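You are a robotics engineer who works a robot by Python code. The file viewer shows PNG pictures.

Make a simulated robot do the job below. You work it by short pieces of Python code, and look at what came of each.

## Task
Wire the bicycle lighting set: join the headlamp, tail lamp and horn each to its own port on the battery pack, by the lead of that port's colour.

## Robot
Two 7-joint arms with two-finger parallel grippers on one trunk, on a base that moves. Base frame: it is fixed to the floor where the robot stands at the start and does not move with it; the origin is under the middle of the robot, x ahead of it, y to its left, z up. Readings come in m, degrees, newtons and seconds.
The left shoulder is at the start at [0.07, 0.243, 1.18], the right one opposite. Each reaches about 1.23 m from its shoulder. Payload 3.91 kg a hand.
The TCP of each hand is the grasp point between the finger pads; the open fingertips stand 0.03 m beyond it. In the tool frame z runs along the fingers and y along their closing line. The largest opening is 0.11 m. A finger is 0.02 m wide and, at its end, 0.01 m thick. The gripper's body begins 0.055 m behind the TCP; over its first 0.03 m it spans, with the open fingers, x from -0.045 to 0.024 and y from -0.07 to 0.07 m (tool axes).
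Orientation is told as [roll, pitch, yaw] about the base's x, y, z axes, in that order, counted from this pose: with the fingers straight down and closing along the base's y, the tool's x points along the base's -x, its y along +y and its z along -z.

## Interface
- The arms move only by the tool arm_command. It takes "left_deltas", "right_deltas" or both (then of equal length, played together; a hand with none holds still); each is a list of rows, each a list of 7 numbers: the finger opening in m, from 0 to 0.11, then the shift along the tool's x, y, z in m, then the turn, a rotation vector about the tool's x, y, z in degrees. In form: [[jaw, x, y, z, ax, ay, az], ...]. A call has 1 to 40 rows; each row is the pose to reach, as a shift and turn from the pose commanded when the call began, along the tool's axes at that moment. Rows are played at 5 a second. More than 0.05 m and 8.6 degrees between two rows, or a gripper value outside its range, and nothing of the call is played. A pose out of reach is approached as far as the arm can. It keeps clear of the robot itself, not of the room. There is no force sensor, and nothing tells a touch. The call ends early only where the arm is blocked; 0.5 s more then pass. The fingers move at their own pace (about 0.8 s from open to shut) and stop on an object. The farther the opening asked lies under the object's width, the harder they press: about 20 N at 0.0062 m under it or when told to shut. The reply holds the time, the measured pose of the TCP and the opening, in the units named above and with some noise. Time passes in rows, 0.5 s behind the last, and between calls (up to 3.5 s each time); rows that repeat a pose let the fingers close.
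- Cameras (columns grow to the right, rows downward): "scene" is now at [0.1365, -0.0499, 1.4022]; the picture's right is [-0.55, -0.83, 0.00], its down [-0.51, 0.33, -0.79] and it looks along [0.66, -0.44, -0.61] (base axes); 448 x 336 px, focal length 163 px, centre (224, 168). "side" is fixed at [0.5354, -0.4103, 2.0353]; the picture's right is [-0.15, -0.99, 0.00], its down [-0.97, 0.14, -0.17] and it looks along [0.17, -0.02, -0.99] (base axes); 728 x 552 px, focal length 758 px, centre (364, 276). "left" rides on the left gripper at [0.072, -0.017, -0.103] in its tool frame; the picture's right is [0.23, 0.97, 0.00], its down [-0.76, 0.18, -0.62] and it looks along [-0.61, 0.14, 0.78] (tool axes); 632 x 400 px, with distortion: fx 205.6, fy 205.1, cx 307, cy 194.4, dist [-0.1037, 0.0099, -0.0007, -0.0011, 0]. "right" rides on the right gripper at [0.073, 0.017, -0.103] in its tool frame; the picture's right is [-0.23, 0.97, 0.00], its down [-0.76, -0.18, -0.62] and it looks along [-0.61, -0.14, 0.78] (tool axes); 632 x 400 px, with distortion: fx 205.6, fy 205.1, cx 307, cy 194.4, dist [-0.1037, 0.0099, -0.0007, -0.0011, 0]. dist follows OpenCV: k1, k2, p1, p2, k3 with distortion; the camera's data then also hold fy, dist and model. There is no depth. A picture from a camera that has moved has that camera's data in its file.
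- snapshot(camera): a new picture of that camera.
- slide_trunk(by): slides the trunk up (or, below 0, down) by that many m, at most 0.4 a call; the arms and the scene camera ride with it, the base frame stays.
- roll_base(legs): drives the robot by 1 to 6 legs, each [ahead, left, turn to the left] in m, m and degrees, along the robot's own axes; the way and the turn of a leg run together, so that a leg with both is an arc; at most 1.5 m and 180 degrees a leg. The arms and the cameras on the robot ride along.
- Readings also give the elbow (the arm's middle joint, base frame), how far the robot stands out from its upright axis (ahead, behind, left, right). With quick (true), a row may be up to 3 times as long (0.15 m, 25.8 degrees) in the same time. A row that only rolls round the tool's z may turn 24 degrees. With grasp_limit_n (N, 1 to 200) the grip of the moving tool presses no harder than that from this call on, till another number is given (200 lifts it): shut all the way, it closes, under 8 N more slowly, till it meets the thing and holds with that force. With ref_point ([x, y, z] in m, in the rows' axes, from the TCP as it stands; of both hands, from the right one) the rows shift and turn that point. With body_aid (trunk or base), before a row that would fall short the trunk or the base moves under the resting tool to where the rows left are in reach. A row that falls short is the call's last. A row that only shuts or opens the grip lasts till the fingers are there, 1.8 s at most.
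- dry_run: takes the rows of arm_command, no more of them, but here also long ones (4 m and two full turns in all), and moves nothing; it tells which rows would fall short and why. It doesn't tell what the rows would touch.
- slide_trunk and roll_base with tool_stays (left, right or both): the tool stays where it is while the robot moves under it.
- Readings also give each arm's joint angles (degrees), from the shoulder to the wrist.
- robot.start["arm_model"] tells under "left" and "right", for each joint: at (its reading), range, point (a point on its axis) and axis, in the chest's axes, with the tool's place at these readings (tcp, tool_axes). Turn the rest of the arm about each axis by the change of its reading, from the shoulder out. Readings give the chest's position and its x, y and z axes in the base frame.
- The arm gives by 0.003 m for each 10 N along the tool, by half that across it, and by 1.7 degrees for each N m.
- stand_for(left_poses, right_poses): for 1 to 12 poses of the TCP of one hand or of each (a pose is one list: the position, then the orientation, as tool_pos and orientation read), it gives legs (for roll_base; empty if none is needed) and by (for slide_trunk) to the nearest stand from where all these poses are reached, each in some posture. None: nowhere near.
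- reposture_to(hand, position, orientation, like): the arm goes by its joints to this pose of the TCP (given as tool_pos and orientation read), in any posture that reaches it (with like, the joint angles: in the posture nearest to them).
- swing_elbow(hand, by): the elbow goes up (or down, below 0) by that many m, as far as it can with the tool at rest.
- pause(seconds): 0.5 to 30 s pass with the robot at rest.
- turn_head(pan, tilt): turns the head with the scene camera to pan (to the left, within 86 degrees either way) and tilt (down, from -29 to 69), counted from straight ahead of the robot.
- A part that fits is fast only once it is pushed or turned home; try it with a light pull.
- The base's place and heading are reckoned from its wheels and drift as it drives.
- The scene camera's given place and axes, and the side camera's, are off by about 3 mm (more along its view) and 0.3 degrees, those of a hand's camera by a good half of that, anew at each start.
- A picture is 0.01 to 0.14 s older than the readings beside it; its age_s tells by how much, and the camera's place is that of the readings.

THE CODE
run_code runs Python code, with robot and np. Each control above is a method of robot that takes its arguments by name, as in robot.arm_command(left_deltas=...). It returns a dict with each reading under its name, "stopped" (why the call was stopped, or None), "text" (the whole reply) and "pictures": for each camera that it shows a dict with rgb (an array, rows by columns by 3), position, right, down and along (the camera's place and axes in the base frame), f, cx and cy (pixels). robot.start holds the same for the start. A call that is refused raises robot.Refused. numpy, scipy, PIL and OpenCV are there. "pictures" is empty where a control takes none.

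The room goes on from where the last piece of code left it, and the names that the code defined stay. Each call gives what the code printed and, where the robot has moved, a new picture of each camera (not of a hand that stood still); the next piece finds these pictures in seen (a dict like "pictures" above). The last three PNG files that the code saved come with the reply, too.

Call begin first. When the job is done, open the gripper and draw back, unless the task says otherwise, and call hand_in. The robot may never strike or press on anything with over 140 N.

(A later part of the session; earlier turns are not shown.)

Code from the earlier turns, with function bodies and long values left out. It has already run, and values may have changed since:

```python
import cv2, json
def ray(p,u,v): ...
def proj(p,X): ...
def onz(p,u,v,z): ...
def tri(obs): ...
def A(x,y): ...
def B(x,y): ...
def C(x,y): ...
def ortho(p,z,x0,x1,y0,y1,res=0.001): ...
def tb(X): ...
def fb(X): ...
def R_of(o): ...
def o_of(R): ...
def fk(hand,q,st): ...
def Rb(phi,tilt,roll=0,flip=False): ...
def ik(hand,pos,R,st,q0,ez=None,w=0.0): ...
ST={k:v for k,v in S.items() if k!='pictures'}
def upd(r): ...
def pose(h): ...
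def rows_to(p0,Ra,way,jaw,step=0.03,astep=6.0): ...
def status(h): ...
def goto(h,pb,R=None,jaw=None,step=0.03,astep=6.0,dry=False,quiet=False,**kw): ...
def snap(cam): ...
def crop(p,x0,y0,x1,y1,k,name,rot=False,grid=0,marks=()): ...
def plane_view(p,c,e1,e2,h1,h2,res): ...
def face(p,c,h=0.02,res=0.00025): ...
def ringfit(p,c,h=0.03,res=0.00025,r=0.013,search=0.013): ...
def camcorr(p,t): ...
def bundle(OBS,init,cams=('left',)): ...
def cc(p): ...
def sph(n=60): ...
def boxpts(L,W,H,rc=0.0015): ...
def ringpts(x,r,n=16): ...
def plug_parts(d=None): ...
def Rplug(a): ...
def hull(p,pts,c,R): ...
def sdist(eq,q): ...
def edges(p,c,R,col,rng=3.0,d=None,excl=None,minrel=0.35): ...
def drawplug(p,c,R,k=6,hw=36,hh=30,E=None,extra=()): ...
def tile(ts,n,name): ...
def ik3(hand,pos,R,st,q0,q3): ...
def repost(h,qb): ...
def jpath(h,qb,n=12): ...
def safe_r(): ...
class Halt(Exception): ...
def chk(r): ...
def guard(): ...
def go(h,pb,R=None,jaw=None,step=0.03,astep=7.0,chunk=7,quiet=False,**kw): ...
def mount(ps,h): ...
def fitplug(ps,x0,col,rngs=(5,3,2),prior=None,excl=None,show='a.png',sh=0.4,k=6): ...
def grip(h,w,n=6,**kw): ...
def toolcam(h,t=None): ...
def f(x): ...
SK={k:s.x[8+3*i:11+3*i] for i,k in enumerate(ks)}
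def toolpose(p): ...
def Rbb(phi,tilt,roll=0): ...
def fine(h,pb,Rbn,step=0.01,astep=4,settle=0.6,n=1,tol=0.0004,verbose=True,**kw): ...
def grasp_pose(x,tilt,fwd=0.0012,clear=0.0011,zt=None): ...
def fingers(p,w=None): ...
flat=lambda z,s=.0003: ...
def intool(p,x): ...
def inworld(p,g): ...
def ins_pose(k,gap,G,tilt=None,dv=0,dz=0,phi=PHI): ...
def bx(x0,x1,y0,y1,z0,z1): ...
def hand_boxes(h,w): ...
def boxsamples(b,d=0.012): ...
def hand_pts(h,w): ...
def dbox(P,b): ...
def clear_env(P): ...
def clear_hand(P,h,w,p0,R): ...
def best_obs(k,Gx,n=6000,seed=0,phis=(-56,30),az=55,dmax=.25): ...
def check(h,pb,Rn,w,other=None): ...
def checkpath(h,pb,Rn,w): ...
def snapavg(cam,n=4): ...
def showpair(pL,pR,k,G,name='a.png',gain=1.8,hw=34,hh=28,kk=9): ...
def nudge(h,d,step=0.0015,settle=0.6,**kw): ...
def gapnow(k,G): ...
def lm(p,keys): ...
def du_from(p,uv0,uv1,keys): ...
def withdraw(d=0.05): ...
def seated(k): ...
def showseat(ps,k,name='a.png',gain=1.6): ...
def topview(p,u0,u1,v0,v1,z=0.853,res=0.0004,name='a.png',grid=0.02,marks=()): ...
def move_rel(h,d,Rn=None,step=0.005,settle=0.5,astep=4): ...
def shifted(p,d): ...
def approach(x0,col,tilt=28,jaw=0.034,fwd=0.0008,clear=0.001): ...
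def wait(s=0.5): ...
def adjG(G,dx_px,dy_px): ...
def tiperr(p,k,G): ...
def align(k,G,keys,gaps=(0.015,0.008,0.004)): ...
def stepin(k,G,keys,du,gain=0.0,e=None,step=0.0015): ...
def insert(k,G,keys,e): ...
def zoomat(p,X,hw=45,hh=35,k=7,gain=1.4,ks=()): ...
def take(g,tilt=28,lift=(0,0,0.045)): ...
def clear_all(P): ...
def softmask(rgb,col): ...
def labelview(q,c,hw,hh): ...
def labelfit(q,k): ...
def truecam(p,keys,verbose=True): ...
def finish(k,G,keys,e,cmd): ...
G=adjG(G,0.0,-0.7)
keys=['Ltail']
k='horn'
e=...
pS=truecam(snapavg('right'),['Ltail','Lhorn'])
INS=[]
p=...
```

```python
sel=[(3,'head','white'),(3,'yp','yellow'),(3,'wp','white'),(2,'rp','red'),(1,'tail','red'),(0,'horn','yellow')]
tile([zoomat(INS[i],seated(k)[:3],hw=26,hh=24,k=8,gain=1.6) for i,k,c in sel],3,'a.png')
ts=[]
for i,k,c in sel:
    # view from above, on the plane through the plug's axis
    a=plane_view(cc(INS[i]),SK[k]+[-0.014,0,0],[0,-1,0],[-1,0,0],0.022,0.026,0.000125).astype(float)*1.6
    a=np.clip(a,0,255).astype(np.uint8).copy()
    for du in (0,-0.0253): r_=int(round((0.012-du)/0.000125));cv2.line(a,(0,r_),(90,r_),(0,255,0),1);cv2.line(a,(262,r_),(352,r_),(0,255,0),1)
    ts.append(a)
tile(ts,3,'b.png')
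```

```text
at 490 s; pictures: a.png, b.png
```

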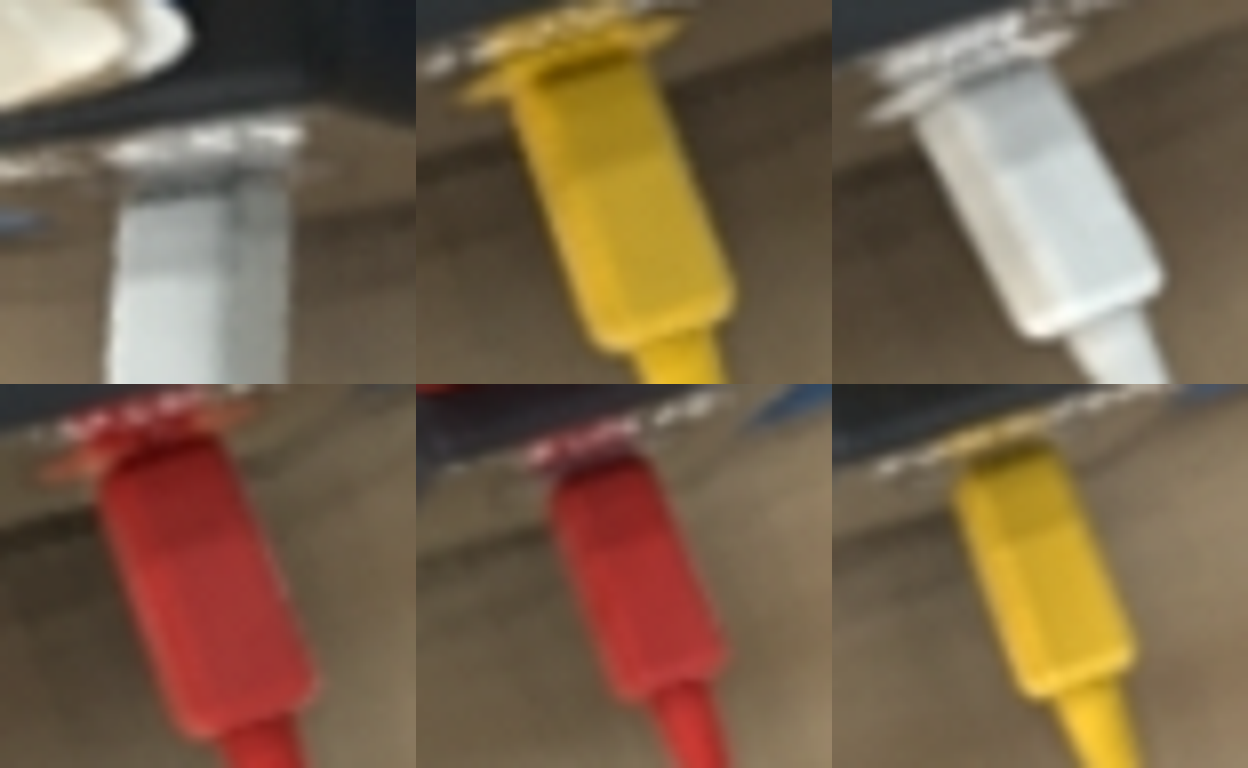

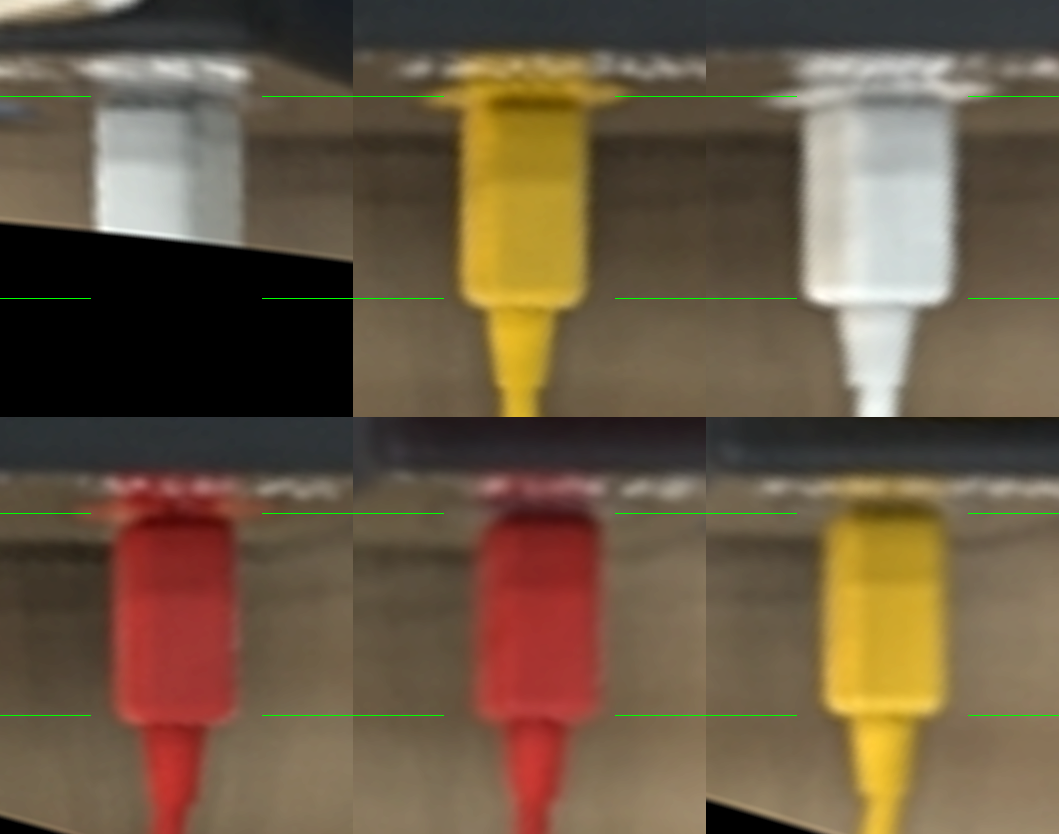

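```python
print(checkpath('right',[0.945,-0.02,1.0],Rbb(0,4),0.01))
go('right',[0.945,-0.02,1.0],Rb(0,4),step=0.02);wait(0.7);p=snapavg('right',5)
ts=[]
for k in ('head','yp','wp'):
    a=plane_view(cc(p),SK[k]+[-0.014,0,0],[0,-1,0],[-1,0,0],0.022,0.026,0.000125).astype(float)*1.5
    a=np.clip(a,0,255).astype(np.uint8).copy()
    for du in (0,-0.0253): r_=int(round((0.012-du)/0.000125));cv2.line(a,(0,r_),(90,r_),(0,255,0),1);cv2.line(a,(262,r_),(352,r_),(0,255,0),1)
    ts.append(a)
tile(ts,3,'b.png')
go('right',[0.90,-0.06,1.08],Rb(0,22))
go('right',[0.72,-0.12,1.14],Rb(0,42),jaw=0.11)
go('left',[0.70,0.34,1.2],Rb(-20,15),jaw=0.11)
wait(3)
pf=snapavg('side',3);crop(pf,120,110,600,370,2,'a.png');print(ST['left_gripper_width'],ST['right_gripper_width'])
```

```text
((np.float64(0.032), 'batt'), np.float64(0.217))
right bench [ 0.9444 -0.0208  1.003 ] rpy_b [-0.  -4.1 -0.1] jaw 0.0101 q [19.5, 14.8, 5.2, 98.2, 12.8, -114.2, 12.4] elbow [ 0.47 -0.12  0.99]
right bench [ 0.898  -0.062   1.0774] rpy_b [ -0.  -21.8  -0.2] jaw 0.0101 q [11.9, 16.9, 9.7, 115.5, 12.7, -107.2, 11.9] elbow [ 0.42 -0.15  0.98]
right bench [ 0.7213 -0.1174  1.1415] rpy_b [ -0.1 -42.1   0.2] jaw 0.1097 q [-10.2, 14.3, 21.9, 142.7, 15.1, -93.9, 9.8] elbow [ 0.22 -0.19  0.95]
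left bench [0.7001 0.3445 1.2003] rpy_b [ -0.  -14.8 -20.1] jaw 0.1099 q [78.8, 35.0, -88.1, 124.1, -112.4, 82.2, -126.6] elbow [0.46 0.82 1.38]
0.1099 0.1097
at 501 s; pictures: scene, right, left, side, b.png, a.png
```

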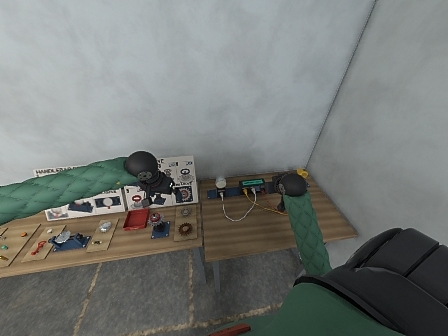

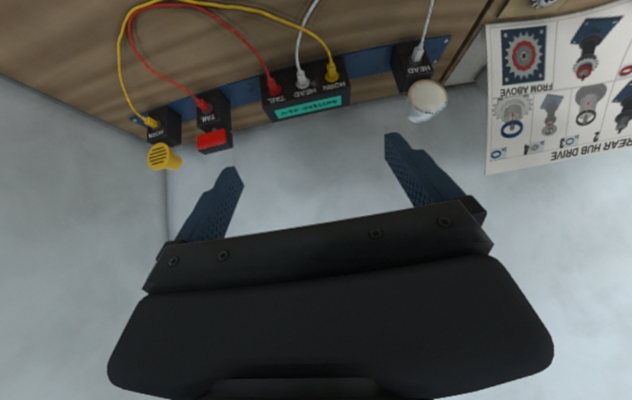

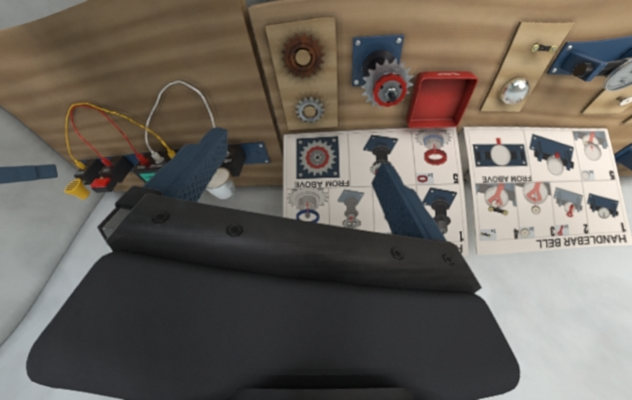

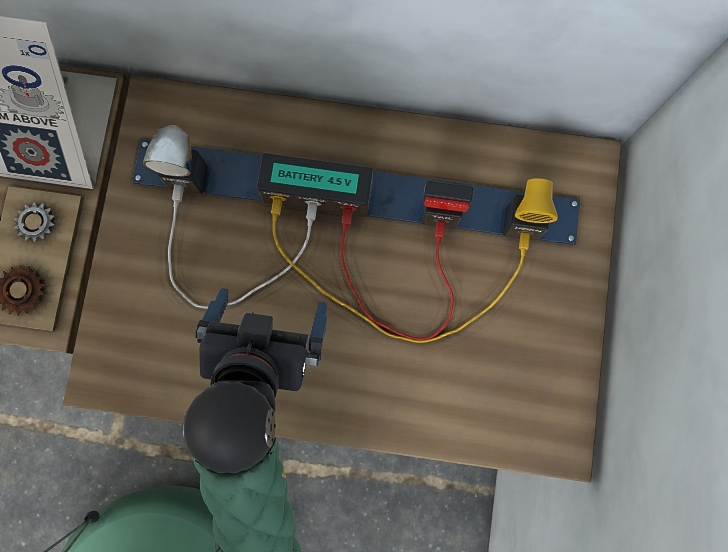

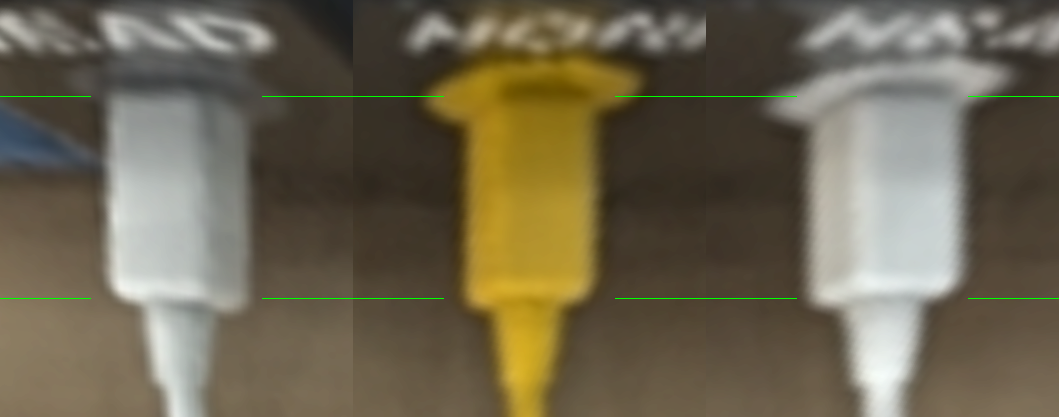

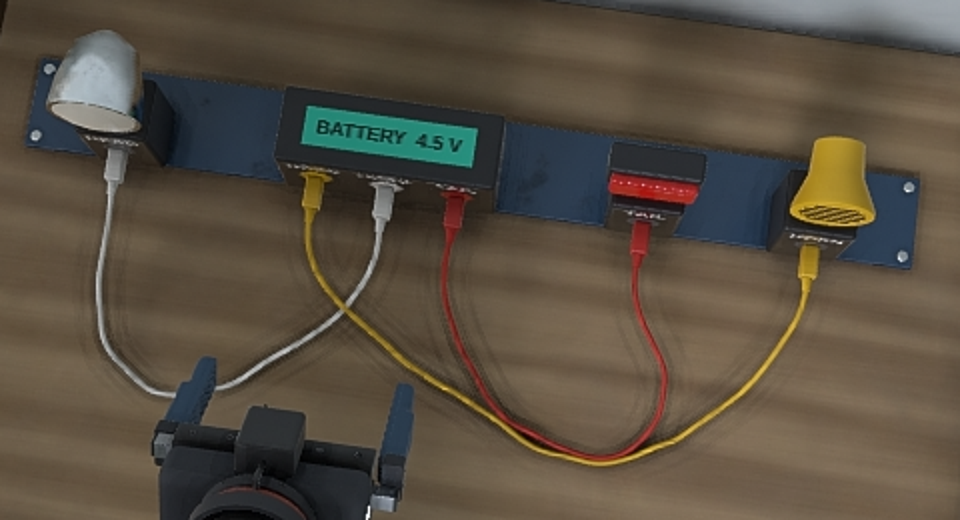

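Request:
hand_in()

```text
Handed in.
```

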